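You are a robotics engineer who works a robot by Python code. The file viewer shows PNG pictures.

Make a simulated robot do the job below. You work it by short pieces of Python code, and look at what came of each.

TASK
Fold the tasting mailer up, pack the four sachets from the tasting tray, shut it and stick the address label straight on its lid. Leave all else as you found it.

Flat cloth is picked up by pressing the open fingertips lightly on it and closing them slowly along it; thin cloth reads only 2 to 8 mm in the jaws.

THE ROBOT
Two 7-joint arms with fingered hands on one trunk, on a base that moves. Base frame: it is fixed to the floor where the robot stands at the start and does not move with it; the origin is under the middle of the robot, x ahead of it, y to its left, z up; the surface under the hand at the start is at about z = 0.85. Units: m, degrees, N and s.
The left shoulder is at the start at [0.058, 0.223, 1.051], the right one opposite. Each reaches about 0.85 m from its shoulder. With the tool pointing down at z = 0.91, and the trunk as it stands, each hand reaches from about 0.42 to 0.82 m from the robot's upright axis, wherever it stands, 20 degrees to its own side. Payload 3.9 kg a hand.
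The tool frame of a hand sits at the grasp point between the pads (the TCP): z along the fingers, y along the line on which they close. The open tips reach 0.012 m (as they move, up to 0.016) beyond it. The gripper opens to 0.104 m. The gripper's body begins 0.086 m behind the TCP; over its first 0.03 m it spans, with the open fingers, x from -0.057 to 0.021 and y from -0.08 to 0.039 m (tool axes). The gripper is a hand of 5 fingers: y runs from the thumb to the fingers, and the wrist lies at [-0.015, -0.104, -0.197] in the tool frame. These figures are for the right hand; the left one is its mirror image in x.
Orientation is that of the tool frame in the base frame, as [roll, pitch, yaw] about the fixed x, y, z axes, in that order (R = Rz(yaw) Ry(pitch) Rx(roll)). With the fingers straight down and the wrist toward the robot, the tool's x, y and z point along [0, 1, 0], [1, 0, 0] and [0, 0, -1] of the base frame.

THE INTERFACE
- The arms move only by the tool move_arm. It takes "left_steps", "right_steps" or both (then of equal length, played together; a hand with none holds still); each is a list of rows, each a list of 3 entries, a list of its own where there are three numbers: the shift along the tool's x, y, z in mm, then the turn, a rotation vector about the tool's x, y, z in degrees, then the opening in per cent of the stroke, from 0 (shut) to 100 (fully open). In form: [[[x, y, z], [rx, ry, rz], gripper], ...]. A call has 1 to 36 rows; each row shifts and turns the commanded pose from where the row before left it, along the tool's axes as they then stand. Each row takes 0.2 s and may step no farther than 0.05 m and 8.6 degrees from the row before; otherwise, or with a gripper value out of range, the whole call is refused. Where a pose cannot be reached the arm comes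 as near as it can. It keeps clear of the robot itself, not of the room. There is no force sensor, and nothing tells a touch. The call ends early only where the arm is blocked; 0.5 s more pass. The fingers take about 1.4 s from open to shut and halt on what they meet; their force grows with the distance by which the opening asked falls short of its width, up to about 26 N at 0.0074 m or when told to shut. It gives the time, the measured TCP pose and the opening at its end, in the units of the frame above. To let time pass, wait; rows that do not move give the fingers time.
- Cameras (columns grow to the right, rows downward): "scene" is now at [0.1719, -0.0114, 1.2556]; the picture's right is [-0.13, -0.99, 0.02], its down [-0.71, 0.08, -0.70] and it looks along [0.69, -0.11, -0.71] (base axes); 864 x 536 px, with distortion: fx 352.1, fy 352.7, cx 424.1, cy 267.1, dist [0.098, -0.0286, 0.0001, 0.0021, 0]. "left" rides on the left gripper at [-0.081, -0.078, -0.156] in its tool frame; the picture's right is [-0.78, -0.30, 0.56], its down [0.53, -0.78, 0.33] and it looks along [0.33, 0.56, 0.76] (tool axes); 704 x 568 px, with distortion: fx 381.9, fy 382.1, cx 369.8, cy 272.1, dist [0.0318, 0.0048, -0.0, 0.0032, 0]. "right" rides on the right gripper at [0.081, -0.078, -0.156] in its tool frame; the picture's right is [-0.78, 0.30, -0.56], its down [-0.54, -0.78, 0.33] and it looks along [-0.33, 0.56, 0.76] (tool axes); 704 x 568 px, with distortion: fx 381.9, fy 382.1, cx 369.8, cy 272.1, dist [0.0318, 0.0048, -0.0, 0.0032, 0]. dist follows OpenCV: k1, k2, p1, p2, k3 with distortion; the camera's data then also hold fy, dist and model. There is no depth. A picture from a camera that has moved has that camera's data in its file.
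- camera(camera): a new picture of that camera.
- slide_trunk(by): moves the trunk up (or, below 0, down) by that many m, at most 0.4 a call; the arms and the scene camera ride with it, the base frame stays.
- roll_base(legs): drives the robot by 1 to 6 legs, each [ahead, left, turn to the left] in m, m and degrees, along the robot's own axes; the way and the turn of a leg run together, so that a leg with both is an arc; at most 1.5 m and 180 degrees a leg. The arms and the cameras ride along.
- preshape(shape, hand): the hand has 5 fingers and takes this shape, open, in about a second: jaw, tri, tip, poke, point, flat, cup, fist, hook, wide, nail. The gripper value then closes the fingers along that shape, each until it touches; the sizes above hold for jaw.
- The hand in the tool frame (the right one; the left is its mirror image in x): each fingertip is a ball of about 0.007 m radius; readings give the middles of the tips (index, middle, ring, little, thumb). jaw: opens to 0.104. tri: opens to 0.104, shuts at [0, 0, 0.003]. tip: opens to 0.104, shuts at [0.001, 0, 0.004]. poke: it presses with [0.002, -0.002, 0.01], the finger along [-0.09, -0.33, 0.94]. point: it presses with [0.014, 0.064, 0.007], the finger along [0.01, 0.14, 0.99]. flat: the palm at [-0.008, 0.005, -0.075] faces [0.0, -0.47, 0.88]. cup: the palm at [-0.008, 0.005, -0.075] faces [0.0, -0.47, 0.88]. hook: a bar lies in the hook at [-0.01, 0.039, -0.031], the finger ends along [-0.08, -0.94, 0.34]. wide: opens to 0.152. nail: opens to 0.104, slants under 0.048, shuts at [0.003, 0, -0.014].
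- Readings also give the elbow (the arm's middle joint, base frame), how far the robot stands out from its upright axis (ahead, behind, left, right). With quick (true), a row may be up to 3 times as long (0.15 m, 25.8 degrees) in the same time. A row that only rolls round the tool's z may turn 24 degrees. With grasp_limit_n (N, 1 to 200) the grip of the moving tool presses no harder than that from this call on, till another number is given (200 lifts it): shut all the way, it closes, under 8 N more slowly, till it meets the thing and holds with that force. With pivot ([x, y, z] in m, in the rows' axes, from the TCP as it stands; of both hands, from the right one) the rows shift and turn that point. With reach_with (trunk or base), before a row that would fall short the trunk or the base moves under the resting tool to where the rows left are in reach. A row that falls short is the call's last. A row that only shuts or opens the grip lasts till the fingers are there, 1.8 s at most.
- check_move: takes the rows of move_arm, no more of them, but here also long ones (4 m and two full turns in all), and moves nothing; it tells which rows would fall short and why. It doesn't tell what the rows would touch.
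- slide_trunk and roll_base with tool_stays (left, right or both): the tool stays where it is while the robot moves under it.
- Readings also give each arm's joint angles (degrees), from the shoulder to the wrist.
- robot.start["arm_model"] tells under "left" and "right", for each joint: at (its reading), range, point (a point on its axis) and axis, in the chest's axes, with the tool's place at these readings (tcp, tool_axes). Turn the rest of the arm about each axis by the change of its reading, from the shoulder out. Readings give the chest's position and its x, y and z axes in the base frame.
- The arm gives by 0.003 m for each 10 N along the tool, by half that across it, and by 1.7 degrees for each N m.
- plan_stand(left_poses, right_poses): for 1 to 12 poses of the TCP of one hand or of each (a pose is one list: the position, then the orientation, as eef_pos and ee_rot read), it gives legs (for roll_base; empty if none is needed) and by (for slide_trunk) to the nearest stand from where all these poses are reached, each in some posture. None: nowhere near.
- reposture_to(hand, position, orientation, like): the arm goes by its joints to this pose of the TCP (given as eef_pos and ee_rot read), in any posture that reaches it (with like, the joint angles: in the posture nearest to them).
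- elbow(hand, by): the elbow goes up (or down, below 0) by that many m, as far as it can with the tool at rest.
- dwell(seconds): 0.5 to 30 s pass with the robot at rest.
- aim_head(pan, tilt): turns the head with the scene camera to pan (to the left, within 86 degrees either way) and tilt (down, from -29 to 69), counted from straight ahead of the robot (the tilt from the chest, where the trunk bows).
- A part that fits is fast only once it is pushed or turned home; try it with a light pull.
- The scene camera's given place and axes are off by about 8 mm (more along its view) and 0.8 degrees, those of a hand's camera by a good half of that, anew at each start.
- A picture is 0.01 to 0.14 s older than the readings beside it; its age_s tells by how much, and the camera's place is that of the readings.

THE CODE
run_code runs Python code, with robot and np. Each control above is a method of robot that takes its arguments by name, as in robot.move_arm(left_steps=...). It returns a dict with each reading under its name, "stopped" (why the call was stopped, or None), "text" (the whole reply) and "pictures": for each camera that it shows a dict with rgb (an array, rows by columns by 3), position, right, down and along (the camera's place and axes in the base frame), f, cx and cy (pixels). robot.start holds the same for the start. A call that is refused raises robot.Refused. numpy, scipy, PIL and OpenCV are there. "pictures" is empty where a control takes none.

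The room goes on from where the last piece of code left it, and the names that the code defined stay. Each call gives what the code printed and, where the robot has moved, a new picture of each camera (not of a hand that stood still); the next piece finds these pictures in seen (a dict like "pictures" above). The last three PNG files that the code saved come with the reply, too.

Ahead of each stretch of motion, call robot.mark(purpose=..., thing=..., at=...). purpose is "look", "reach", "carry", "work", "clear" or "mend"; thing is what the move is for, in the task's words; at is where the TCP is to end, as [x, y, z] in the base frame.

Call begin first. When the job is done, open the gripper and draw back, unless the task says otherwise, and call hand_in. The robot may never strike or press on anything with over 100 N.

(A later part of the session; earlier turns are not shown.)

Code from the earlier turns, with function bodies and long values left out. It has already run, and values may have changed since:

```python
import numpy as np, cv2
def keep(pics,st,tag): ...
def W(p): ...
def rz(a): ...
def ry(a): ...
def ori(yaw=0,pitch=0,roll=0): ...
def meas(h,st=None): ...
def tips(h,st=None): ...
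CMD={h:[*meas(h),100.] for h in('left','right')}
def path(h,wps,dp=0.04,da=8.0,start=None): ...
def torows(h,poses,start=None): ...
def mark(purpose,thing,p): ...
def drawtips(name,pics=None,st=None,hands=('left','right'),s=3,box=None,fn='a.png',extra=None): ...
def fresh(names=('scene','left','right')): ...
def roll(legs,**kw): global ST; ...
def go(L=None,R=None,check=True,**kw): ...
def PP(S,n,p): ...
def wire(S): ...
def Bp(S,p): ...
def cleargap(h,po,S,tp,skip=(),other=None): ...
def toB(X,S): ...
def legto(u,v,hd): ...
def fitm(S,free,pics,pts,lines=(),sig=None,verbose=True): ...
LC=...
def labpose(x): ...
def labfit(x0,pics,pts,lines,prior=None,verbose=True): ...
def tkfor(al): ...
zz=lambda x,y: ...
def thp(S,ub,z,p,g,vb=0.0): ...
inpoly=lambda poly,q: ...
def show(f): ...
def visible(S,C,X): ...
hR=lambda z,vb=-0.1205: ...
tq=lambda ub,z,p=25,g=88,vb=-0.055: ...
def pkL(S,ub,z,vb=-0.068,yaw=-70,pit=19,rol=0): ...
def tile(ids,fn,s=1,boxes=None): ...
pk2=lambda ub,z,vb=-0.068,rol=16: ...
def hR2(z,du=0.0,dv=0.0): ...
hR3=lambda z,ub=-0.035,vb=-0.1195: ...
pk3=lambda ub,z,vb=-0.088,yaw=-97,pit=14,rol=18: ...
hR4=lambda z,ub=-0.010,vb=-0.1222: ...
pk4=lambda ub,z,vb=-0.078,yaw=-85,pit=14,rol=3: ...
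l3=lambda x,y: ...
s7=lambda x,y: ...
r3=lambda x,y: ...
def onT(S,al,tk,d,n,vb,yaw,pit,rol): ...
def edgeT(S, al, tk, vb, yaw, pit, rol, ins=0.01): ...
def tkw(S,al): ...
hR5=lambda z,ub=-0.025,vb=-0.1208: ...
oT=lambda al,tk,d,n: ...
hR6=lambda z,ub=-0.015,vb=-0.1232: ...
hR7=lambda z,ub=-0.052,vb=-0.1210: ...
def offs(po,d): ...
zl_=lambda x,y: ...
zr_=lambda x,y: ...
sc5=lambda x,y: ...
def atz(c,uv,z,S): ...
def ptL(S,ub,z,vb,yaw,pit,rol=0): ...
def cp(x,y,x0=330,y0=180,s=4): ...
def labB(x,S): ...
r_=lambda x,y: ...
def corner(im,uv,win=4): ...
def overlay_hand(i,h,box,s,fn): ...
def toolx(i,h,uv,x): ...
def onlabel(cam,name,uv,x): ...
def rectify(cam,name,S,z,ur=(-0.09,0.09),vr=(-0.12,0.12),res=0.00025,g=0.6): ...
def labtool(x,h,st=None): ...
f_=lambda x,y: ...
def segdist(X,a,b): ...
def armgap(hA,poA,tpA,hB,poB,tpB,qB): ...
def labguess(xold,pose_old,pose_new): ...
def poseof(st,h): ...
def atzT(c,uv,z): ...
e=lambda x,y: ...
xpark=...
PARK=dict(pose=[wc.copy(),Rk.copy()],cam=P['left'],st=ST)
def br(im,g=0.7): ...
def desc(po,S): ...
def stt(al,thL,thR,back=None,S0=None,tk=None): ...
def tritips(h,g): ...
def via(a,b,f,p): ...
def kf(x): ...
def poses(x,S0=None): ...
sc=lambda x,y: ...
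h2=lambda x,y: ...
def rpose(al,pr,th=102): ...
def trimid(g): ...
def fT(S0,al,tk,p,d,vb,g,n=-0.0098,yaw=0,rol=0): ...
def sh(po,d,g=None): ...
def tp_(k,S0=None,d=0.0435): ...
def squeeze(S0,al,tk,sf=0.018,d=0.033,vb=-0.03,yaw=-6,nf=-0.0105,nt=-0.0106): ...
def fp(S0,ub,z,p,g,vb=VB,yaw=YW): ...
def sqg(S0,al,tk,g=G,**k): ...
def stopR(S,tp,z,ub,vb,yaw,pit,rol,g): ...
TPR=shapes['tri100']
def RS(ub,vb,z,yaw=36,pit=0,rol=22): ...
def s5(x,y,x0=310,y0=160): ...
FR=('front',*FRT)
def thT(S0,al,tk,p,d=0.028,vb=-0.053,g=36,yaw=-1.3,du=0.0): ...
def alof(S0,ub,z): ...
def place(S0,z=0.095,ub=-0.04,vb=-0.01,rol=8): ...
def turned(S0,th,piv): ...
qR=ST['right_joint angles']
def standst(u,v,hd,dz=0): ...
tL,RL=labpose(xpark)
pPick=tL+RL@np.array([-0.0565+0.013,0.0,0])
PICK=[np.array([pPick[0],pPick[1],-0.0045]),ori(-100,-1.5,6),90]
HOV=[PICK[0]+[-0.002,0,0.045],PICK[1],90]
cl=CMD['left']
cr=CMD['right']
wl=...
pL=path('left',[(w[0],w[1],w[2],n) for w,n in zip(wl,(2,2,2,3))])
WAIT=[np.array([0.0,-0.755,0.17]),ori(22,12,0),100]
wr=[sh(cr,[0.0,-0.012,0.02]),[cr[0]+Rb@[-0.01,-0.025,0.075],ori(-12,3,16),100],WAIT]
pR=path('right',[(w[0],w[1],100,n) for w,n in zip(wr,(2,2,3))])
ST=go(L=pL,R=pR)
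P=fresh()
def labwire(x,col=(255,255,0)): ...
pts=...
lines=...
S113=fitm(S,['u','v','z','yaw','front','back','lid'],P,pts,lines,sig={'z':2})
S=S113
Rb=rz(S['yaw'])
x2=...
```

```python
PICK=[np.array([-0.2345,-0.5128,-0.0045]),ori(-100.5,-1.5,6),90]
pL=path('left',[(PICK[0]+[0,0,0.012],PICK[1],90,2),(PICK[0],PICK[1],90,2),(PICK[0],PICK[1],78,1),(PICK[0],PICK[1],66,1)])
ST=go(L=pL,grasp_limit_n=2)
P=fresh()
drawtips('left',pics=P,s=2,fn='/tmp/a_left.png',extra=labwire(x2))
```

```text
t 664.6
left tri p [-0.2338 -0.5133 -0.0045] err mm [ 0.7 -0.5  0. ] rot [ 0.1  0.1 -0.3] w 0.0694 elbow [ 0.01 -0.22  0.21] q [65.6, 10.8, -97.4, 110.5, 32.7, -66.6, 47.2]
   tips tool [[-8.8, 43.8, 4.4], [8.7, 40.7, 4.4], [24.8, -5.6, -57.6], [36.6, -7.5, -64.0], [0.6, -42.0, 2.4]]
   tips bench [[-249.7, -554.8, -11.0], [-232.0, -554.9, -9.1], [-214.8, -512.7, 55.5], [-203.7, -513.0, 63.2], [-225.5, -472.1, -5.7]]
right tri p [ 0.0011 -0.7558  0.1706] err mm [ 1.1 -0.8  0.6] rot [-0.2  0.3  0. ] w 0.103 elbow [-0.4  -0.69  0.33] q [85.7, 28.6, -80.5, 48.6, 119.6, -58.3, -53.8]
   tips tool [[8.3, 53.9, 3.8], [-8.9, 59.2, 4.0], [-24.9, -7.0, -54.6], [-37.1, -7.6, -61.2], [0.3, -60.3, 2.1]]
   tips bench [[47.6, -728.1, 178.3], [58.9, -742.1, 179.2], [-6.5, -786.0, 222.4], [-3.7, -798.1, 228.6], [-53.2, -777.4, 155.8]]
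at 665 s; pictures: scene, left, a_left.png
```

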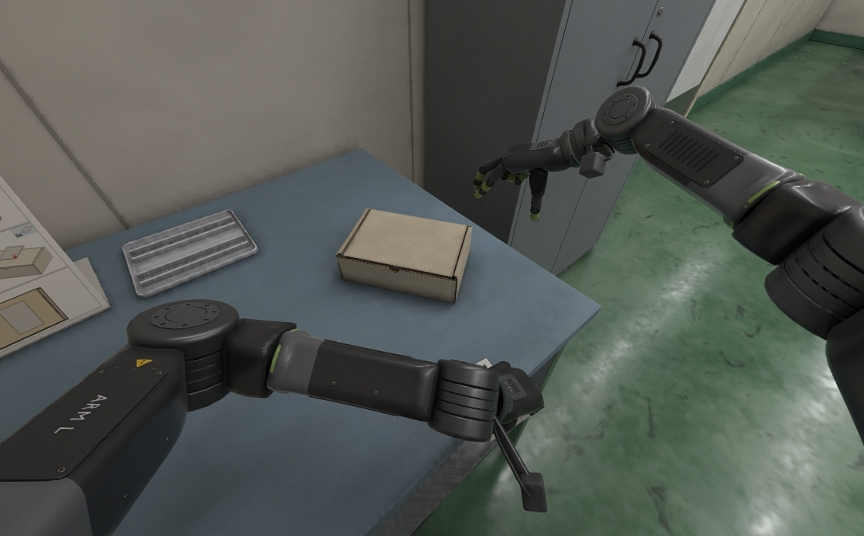

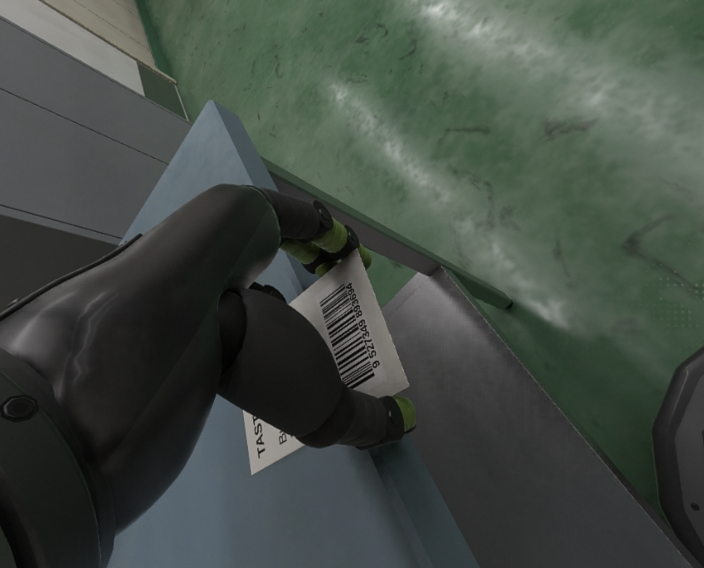

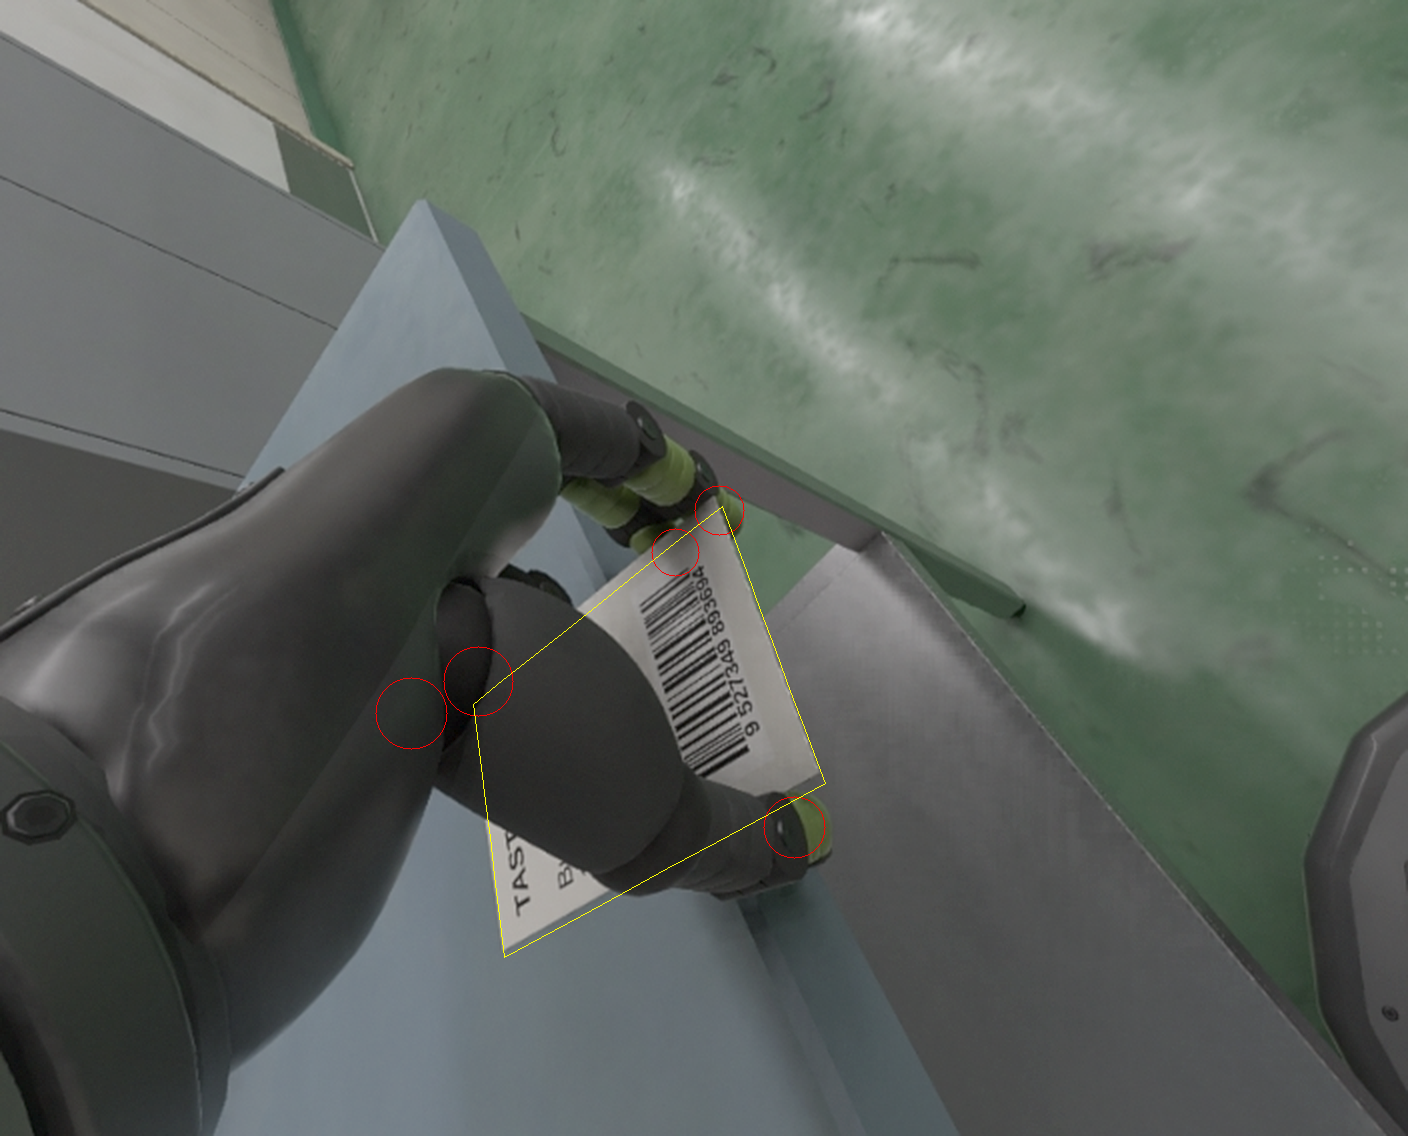

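```python
keep(P,ST,'grip2')
mark('carry','address label',place(S)[0])
pL=path('left',[(PICK[0]+[0,0,0.008],PICK[1],66,1),(PICK[0]+[0.002,0,0.02],PICK[1],66,1),(PICK[0]+[0.012,-0.002,0.035],ori(-100.5,-1.5,8),66,2)])
ST=go(L=pL)
P=fresh()
xg=labguess(x2,PICK[:2],meas('left'))
drawtips('left',pics=P,s=2,fn='/tmp/a_left.png',extra=labwire(xg))
print(type(PARK['cam']), PARK['cam'].keys() if hasattr(PARK['cam'],'keys') else '')
```

```text
t 666.0
left tri p [-0.2212 -0.5156  0.0306] err mm [ 1.3 -0.8  0.1] rot [ 0.1 -0.1 -0.2] w 0.0683 elbow [ 0.01 -0.22  0.24] q [69.3, 11.6, -94.6, 113.4, 36.2, -70.0, 45.9]
   tips tool [[-8.8, 43.8, 4.4], [8.7, 40.7, 4.4], [25.0, -5.9, -57.5], [35.9, -7.3, -63.2], [0.6, -42.0, 2.4]]
   tips bench [[-237.0, -557.1, 23.8], [-219.4, -557.2, 26.3], [-203.9, -514.5, 91.1], [-193.8, -515.1, 98.3], [-212.8, -474.4, 29.5]]
right tri p [ 0.0011 -0.7558  0.1706] err mm [ 1.1 -0.8  0.6] rot [-0.2  0.3  0. ] w 0.103 elbow [-0.4  -0.69  0.33] q [85.7, 28.6, -80.5, 48.6, 119.6, -58.3, -53.8]
   tips tool [[8.3, 53.9, 3.8], [-8.9, 59.2, 4.0], [-24.9, -7.0, -54.6], [-37.1, -7.6, -61.2], [0.3, -60.3, 2.1]]
   tips bench [[47.6, -728.1, 178.3], [58.9, -742.1, 179.2], [-6.5, -786.0, 222.4], [-3.7, -798.1, 228.6], [-53.2, -777.4, 155.8]]
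<class 'dict'> dict_keys(['position', 'right', 'down', 'along', 'f', 'cx', 'cy', 'fy', 'dist', 'model', 'age_s', 'rgb'])
at 666 s; pictures: scene, left, a_left.png
```

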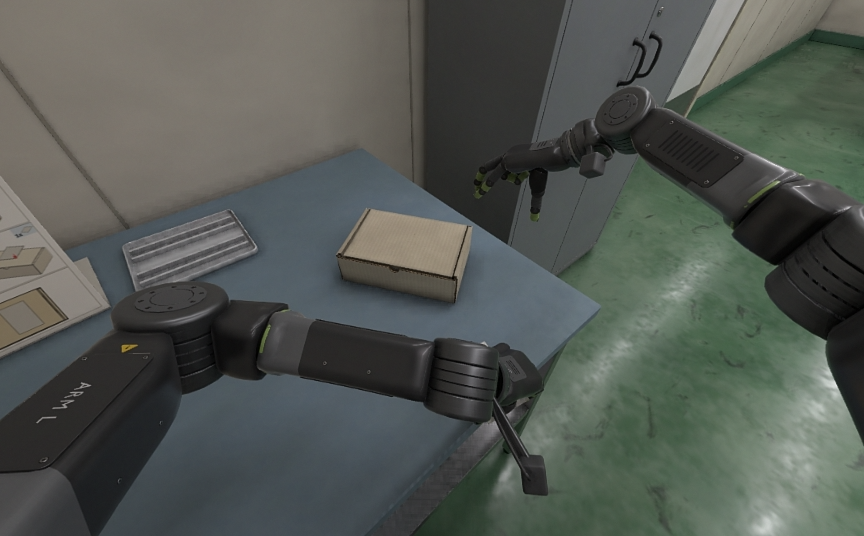

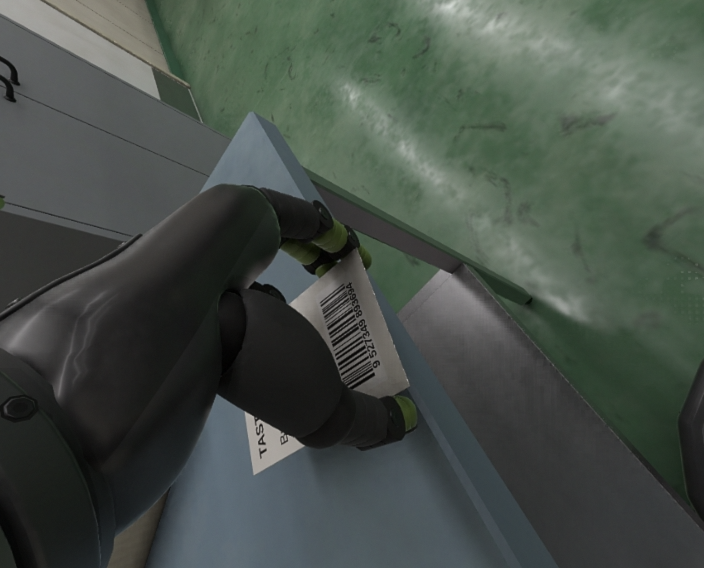

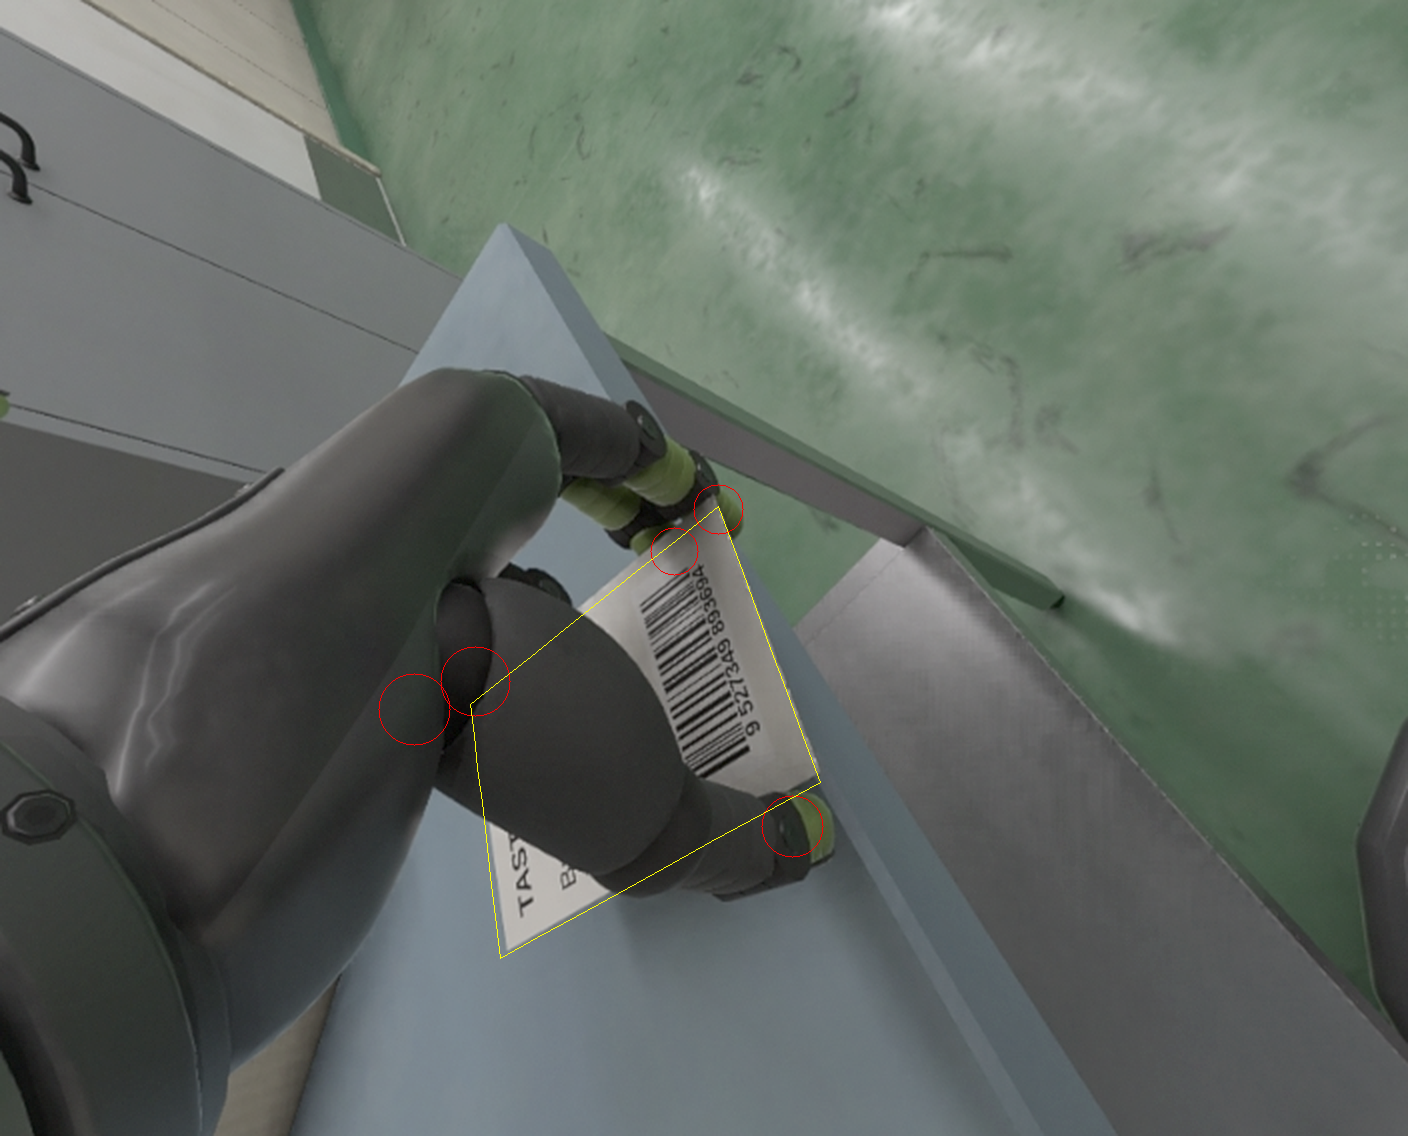

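```python
keep(P,ST,'lift2')
xh=labfit(xg,P,[('left','FR',h2(715,496)),('left','FL',h2(818,773)),('left','BL',h2(508,949))],[('left','FR','BR',h2(600,595)),('left','BL','BR',h2(492,830))],prior=lambda t,R_:[(t[2]-xg[2])*300])
print(labtool(xh,'left'))
po0=meas('left'); 
def labat(po): return labguess(xh,po0,po[:2])
def handfor(S0,ub,vb,z,tilt,dyaw=0,x=None,p0=None):
    # hand pose that puts the label's centre at (ub,vb), TCP height z, far end down by tilt
    x=xh if x is None else x; p0=po0 if p0 is None else p0
    t,Rl=labpose(x); Rrel=p0[1].T@Rl; trel=p0[1].T@(t-p0[0])
    Rt=rz(S0['yaw']+dyaw)@ry(tilt); R_=Rt@Rrel.T; p=Bp(S0,[ub,vb,0])-R_@trel; p[2]=z
    return [p,R_,66]
HV=handfor(S,0.002,0.0,0.112,3); print(desc(HV,S),labB(labat(HV),S))
wl=[[np.array([-0.15,-0.53,0.09]),ori(-108,-1.5,8),66],[np.array([-0.03,-0.56,0.13]),ori(-126,-1.5,7),66],HV]
pL=path('left',[(w[0],w[1],66,3) for w in wl],dp=0.033,da=5)
print(len(pL)); print([round(min(labB(labat(p_),S)[k][2] for k in('BL','BR'))) for p_ in pL]); print([round(labB(labat(p_),S)['BL'][0]) for p_ in pL])
print([armgap('left',a,tritips('left',66),'right',WAIT,TPR,ST['right_joint angles'])[0][0] for a in pL])
extra=path('left',[(handfor(S,0.002,0,0.085,6)[0],handfor(S,0.002,0,0.085,6)[1],66,2),(*handfor(S,0.002,0,0.085,6,-4)[:2],66,1)],start=HV)
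print(robot.check_move(left_steps=torows('left',pL+extra))['text'][:900])
```

```text
[ -0.1804  -0.5255   0.0352 -11.7491  -0.2457  -0.2318] [ 0.2  0.3 -0.  -0.1 -0.1  0.2 -0.5 -0.3  0. ] sd [8.000e-04 6.000e-04 8.000e-04 3.059e-01 5.155e-01 7.216e-01]
{'FL': [-13.0, -36.7, -5.0], 'FR': [-14.6, 38.3, -7.6], 'BL': [99.0, -33.7, 10.0], 'BR': [97.4, 41.3, 7.4]}
p [-40, 1, 112] x [1.0, 0.02, 0.08] z [0.08, 0.03, -1.0] {'FL': [-54.5, 37.5, 117.1], 'FR': [-54.5, -37.5, 117.1], 'BL': [58.5, 37.5, 111.2], 'BR': [58.5, -37.5, 111.2], 'cTR': [-20.6, -24.5, 115.3], 'cBR': [-39.5, -24.5, 116.3], 'cTL': [-20.0, 25.3, 115.3], 'cBL': [-39.3, 26.0, 116.3]}
12
[55, 75, 95, 104, 114, 124, 133, 129, 124, 120, 116, 111]
[-212, -190, -169, -139, -110, -81, -52, -30, -7, 15, 37, 58]
[205, 185, 168, 158, 153, 142, 122, 109, 99, 93, 93, 99]
left hand would fall short: row 12, 13, 14, 15 (row 12: the arm is stretched; short by 0.004 m and 0.0 degrees; the last pose is in reach with the trunk moved by -0.1 m; with reach_with the robot looks for a place from which the rows are in reach)
left fingertips at the last pose, as now bent (base frame): [[0.402, -0.581, 0.93], [0.408, -0.598, 0.93], [0.453, -0.604, 0.993], [0.457, -0.615, 1.0], [0.487, -0.575, 0.934]]
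at 666 s; pictures: scene
```

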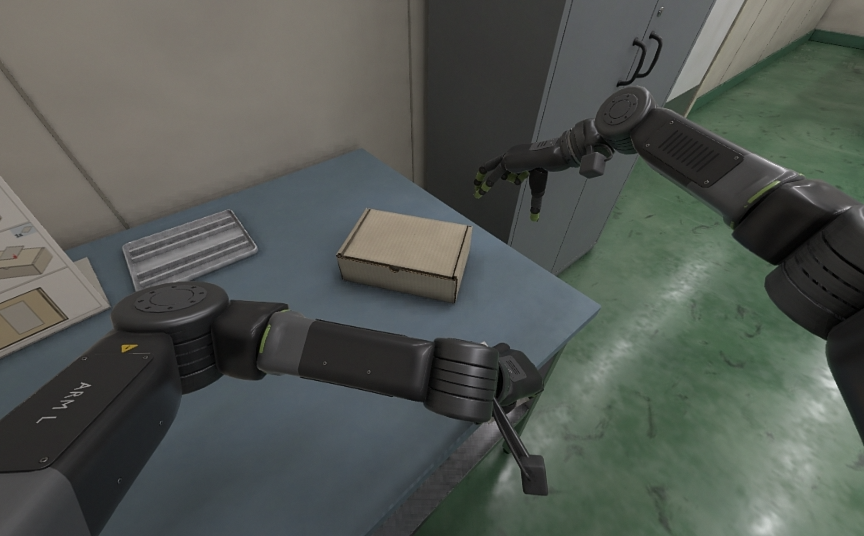

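```python
leg=legto(-0.399,-0.287,-42); print(leg)
roll([leg],tool_stays='right')
P=fresh()
xg=labat(meas('left'))
drawtips('left',pics=P,s=2,fn='/tmp/a_left.png',extra=labwire(xg))
drawtips('right',pics=P,s=2,fn='/tmp/a_right.png',hands=(),extra=wire(S))
print(meas('left')[0],CMD['left'][2],CMD['right'][2],ST['left_gripper_width'])
```

```text
[0.048, -0.055, -0.92]
robot [-0.4   -0.288  0.   ] -41.77624787980942 [0.669, 0.352, 0.328, 0.45]
[-0.22491483 -0.59069899  0.0301    ] 66.0 100.0 0.068
at 668 s; pictures: scene, left, a_left.png, a_right.png
```

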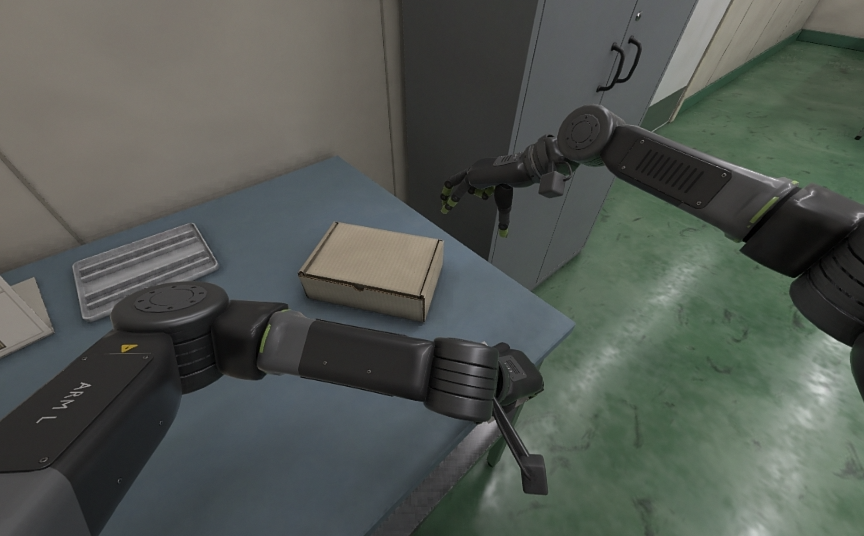

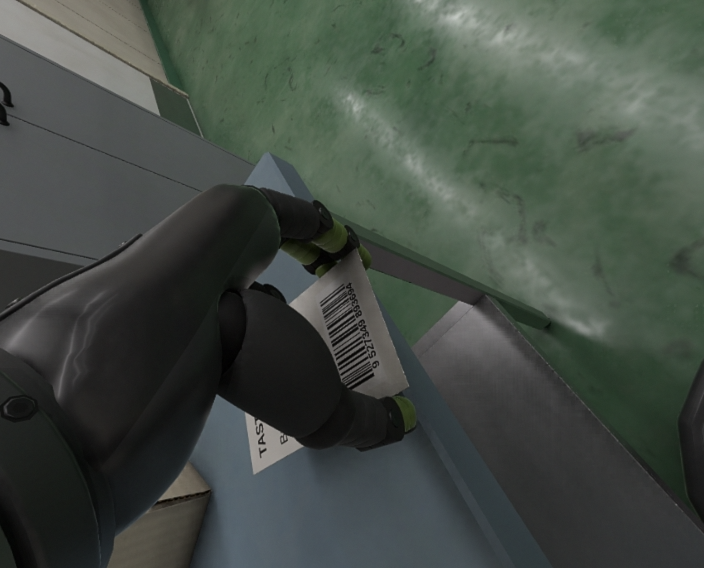

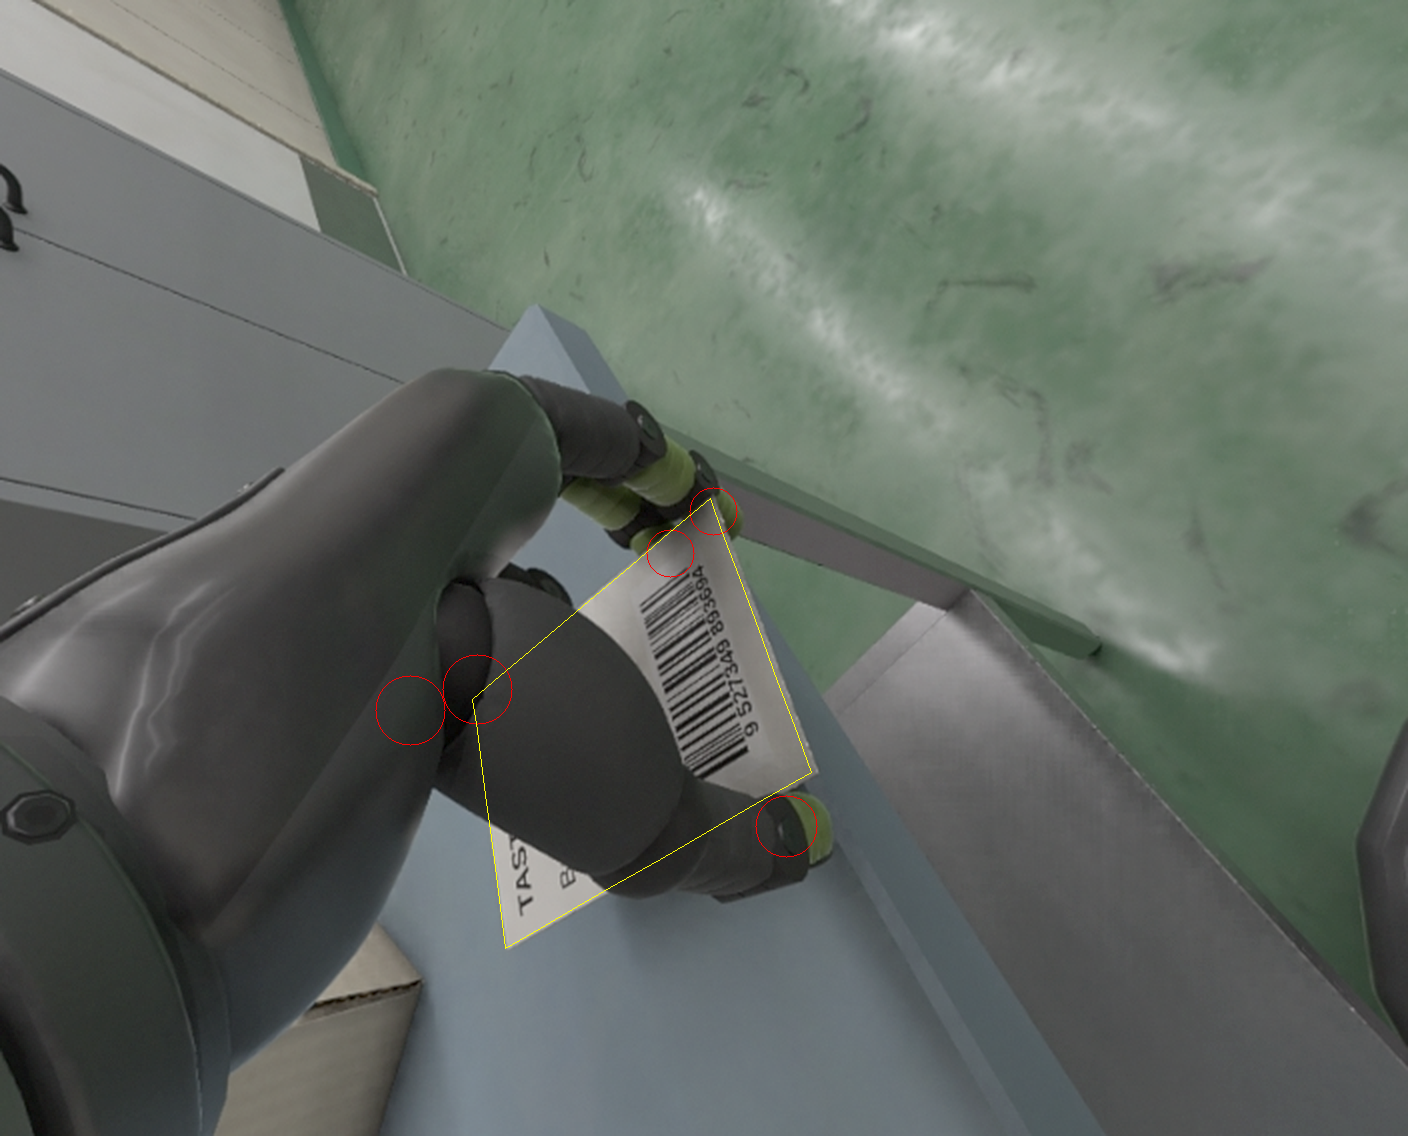

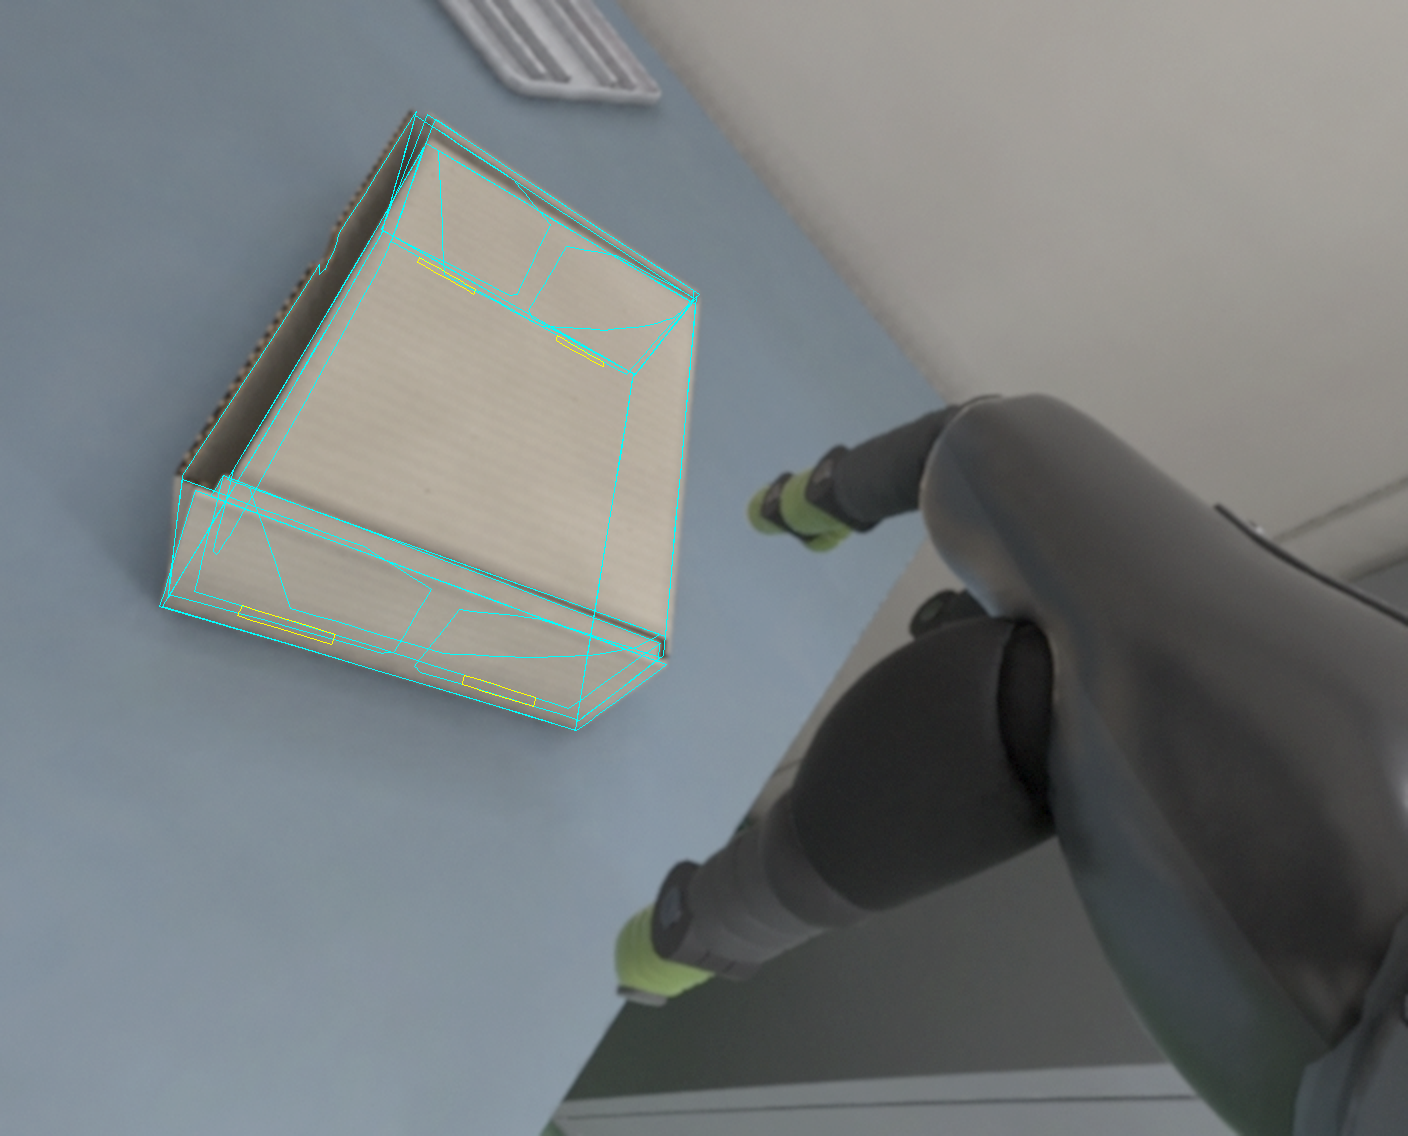

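```python
wl=[[np.array([-0.175,-0.578,0.10]),ori(-108,-1.5,8),66],[np.array([-0.04,-0.56,0.13]),ori(-126,-1.5,7),66],HV]
pL=path('left',[(w[0],w[1],66,3) for w in wl],dp=0.034,da=5)
print(len(pL)); print([round(min(labB(labat(p_),S)[k][2] for k in('BL','BR'))) for p_ in pL]); print([round(labB(labat(p_),S)['BL'][0]) for p_ in pL])
ag=[armgap('left',a,tritips('left',66),'right',CMD['right'],TPR,ST['right_joint angles'])[0][0] for a in pL]; print(ag)
t_=robot.check_move(left_steps=torows('left',pL+extra))['text']; print(t_[:300])
assert 'every row is in reach' in t_ and min(ag)>50
ST=go(L=pL)
P=fresh()
xg=labat(meas('left'))
drawtips('left',pics=P,s=2,fn='/tmp/a_left.png',extra=labwire(xg)+wire(S)[:0])
drawtips('right',pics=P,s=3,box=(50,30,400,380),fn='/tmp/a_right.png',hands=('left',),extra=labwire(xg))
drawtips('scene',pics=P,s=5,box=(260,170,510,330),fn='/tmp/a_scene.png',hands=(),extra=labwire(xg))
```

```text
13
[58, 81, 105, 110, 116, 122, 127, 133, 129, 124, 120, 116, 111]
[-162, -152, -143, -125, -108, -91, -74, -58, -34, -10, 13, 36, 58]
[163, 144, 127, 124, 125, 130, 135, 127, 112, 101, 94, 93, 99]
every row is in reach
left fingertips at the last pose, as now bent (base frame): [[0.4, -0.58, 0.93], [0.406, -0.597, 0.931], [0.453, -0.603, 0.993], [0.455, -0.614, 1.0], [0.485, -0.574, 0.934]]
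t 671.7
left tri p [ 0.1079 -0.5805  0.1113] err mm [-0.1  0.3 -0.7] rot [ 0.3  0.2 -0. ] w 0.0681 elbow [ 0.07 -0.24  0.31] q [81.0, 24.8, -77.0, 54.7, 110.3, -78.6, -78.9]
   tips tool [[-8.8, 43.8, 4.4], [8.7, 40.7, 4.4], [25.1, -6.9, -56.0], [35.9, -7.3, -63.2], [0.6, -42.0, 2.4]]
   tips bench [[67.5, -598.8, 104.5], [80.1, -611.3, 106.1], [123.4, -594.3, 169.5], [129.3, -602.5, 177.6], [142.7, -556.8, 110.6]]
right tri p [ 0.001  -0.7553  0.1705] err mm [-0.5  0.7  1.6] rot [-0.  -0.1 -0. ] w 0.103 elbow [-0.43 -0.77  0.34] q [85.9, 31.9, -83.7, 68.5, 112.1, -49.5, -37.6]
   tips tool [[8.3, 53.9, 3.8], [-8.9, 59.2, 4.0], [-24.9, -7.0, -54.6], [-37.1, -7.6, -61.2], [0.3, -60.3, 2.1]]
   tips bench [[47.5, -727.5, 178.1], [58.8, -741.4, 179.0], [-6.5, -785.3, 222.4], [-3.7, -797.4, 228.7], [-53.3, -777.0, 155.8]]
at 672 s; pictures: scene, left, a_left.png, a_right.png, a_scene.png
```

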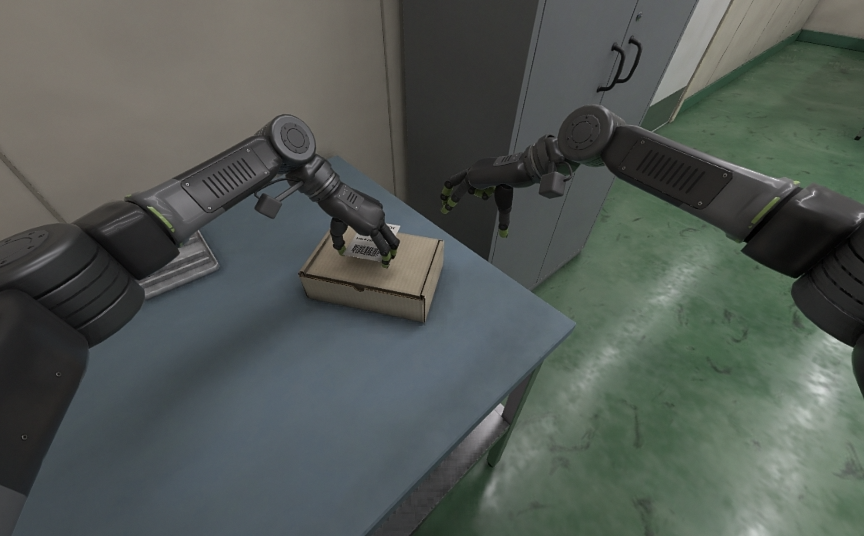

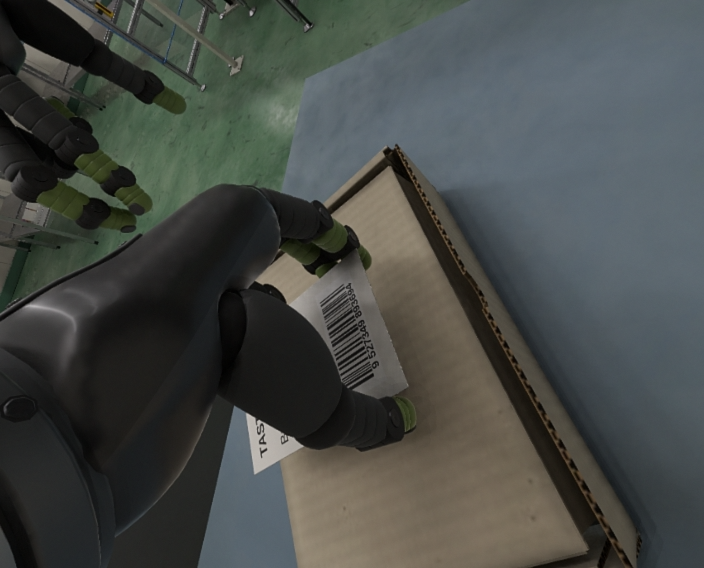

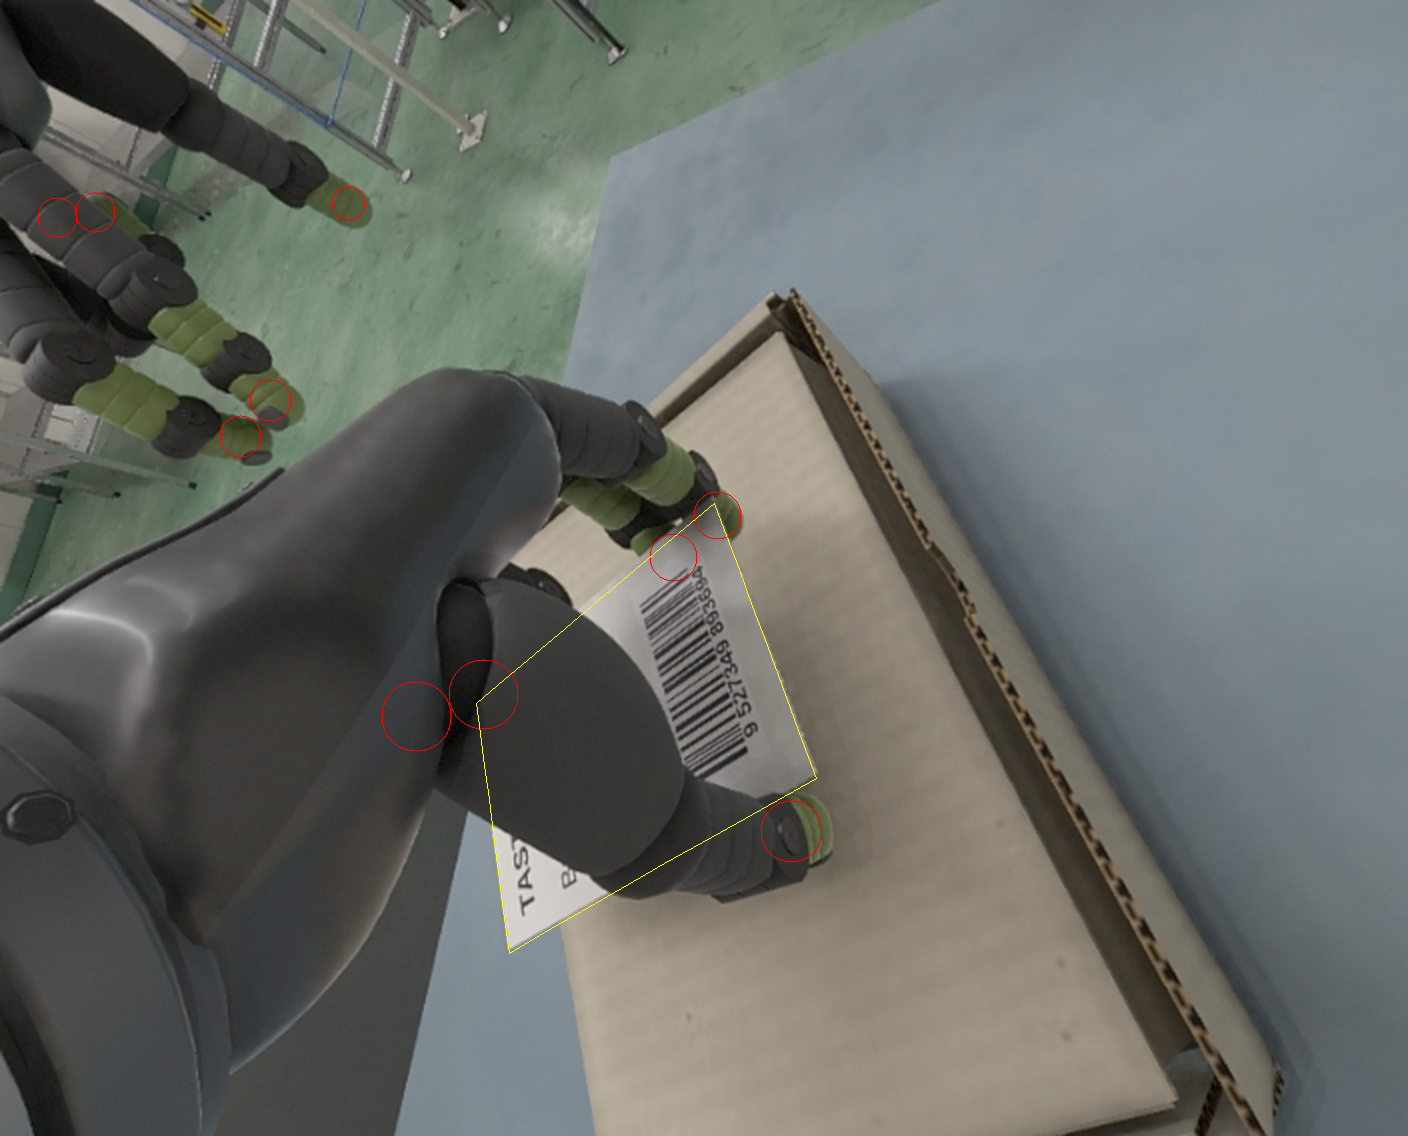

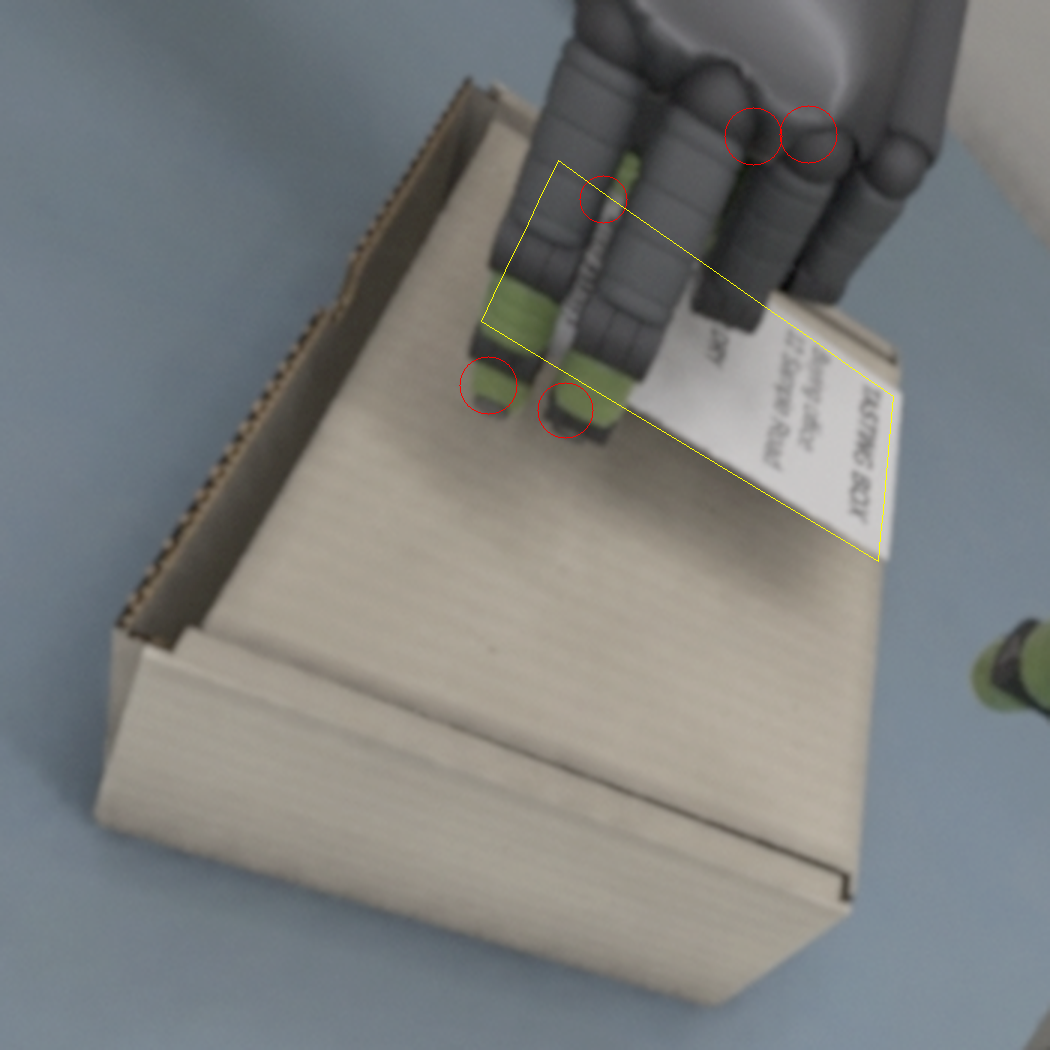

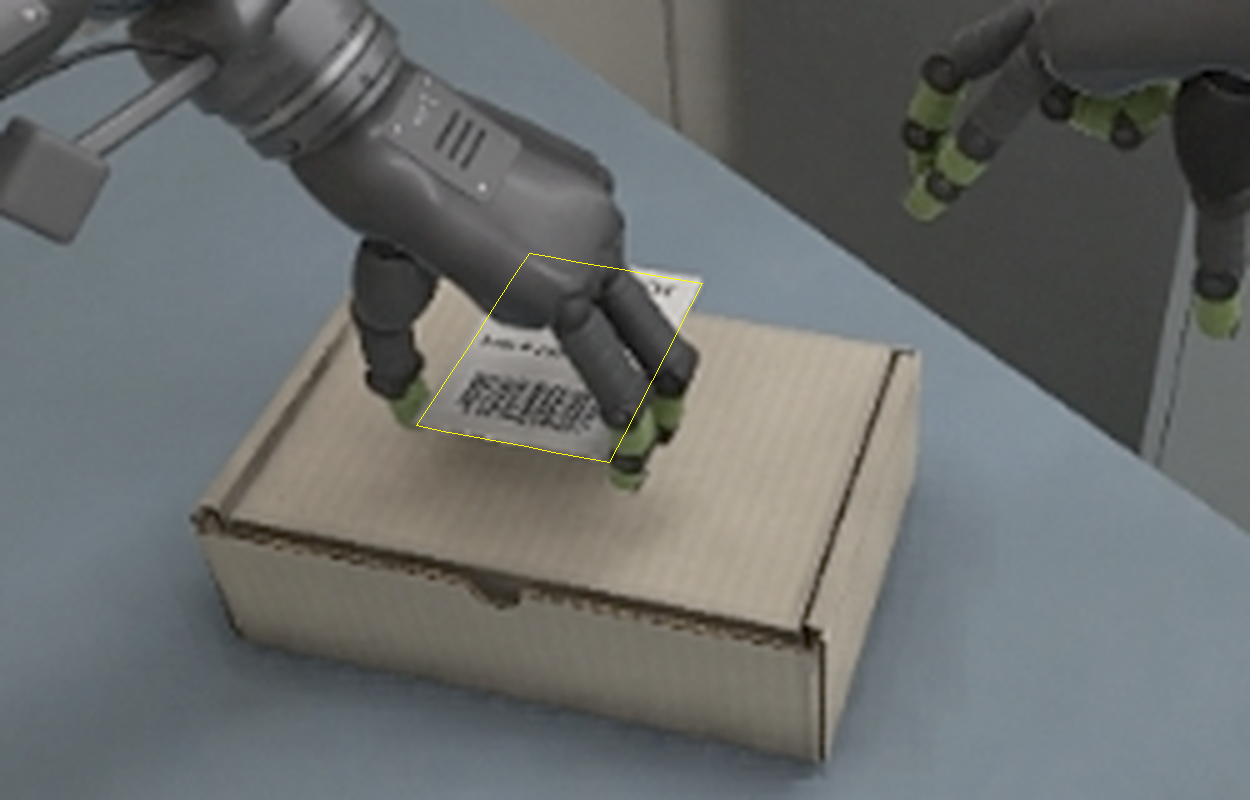

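```python
keep(P,ST,'hoverlid')
def s5b(x,y): return cp(x,y,260,170,5)
def r3(x,y): return cp(x,y,50,30,3)
CRE=('lid',[0.309,-0.112,-0.002],[0.309,0.112,-0.002]); HIN=('lid',[0.1545,-0.112,-0.002],[0.1545,0.112,-0.002])
ptsL=[('left','lid',[0.309,-0.112,-0.002],h2(779,333)),('left','lid',[0.309,0.112,-0.002],h2(1177,1103)),('left','front',[-0.1546,-0.1205,-0.0014],h2(793,290))]
linL=[('left',*CRE,h2(955,665)),('left',*HIN,h2(563,940)),('left',*HIN,h2(594,1120)),('left',*FR,h2(1240,1098)),('left','lid',[0.1545,0.112,-0.002],[0.309,0.112,-0.002],h2(1050,1131))]
SL=fitm(S,['u','v','z','yaw'],P,ptsL,linL,sig={'z':3})
ptsS=[('scene','front',[-0.1546,0.1205,-0.0014],s5b(194,524)),('scene','lid',[0.1545,-0.112,-0.002],s5b(891,352)),('scene','lid',[0.309,0.112,-0.002],s5b(229,519)),('scene','lid',[0.309,-0.112,-0.002],s5b(801,625)),
      ('scene','front',[-0.0797,-0.1205,-0.002],s5b(821,762)),('scene','front',[-0.0797,0.1205,-0.002],s5b(240,637))]
SSc=fitm(S,['u','v','z','yaw'],P,ptsS,[],sig={'z':3})
xl=labfit(xg,P,[('left','FR',h2(715,496)),('left','FL',h2(818,773)),('left','BL',h2(508,949))],[('left','FR','BR',h2(600,595)),('left','BL','BR',h2(492,830))],prior=lambda t,R_:[(t[2]-xg[2])*300])
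xa=labfit(xg,P,[('left','FR',h2(715,496)),('left','FL',h2(818,773)),('left','BL',h2(508,949)),('right','BR',r3(888,558)),('right','BL',r3(903,393)),('scene','BR',s5b(704,280)),('scene','FL',s5b(417,427))],[('left','FR','BR',h2(600,595)),('right','FR','BR',r3(680,432))])
print(labB(xl,SL)); print(labB(xa,S)); print(xl[3]-SL['yaw'],xa[3]-S['yaw'],xa[3]-SSc['yaw'])
print(np.round(toB(W(tips('left')),S),4)[[0,1,4]])
```

```text
[2.0, -0.3, 1.9, -1.8, -1.3, -0.2, -0.8, -0.0, -0.4, -1.8, -0.8]
{'u': (0.126, 0.7), 'v': (-0.6144, 0.6), 'z': (-0.0005, 1.1), 'yaw': (-56.0, 0.4)}
[0.1, 0.2, 0.1, -1.5, 0.5, -0.2, -0.8, 0.7, -1.0, -0.3, 1.3, 1.1]
{'u': (0.1267, 2.2), 'v': (-0.6136, 1.4), 'z': (0.0025, 2.5), 'yaw': (-55.9, 0.5)}
[  0.129   -0.6153   0.115  -56.1753   2.7346   0.3517] [ 0.1  0.4 -0.  -0.1 -0.1  0.1 -0.5 -0.3  0.4] sd [3.000e-04 9.000e-04 9.000e-04 3.053e-01 5.163e-01 7.246e-01]
[  0.1294  -0.6161   0.115  -56.1033   1.7075  -0.832 ] [-1.1  1.2  0.5  0.3 -1.5  0.6 -1.8 -0.7 -2.7  0.3 -0.  -0.2  0.1  0.2
 -1.4 -1.5] sd [3.000e-04 4.000e-04 4.000e-04 2.771e-01 4.285e-01 5.528e-01]
{'FL': [-54.0, 39.7, 117.9], 'FR': [-54.2, -35.4, 117.4], 'BL': [58.9, 39.4, 112.5], 'BR': [58.7, -35.7, 112.0], 'cTR': [-20.3, -22.4, 115.9], 'cBR': [-39.2, -22.4, 116.8], 'cTL': [-19.6, 27.4, 116.2], 'cBL': [-38.9, 28.1, 117.1]}
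{'FL': [-55.5, 36.9, 116.1], 'FR': [-55.4, -38.2, 117.2], 'BL': [57.5, 36.9, 112.8], 'BR': [57.6, -38.1, 113.8], 'cTR': [-21.6, -25.1, 116.0], 'cBR': [-40.5, -25.2, 116.6], 'cTL': [-21.0, 24.7, 115.3], 'cBL': [-40.3, 25.3, 115.8]}
-0.13982110579408413 0.0353261040452324 -0.22330005915535622
[[-0.0478 -0.0423  0.1045]
 [-0.0304 -0.0389  0.1061]
 [-0.0408  0.0435  0.1106]]
at 672 s; pictures: none, as the robot has not moved
```

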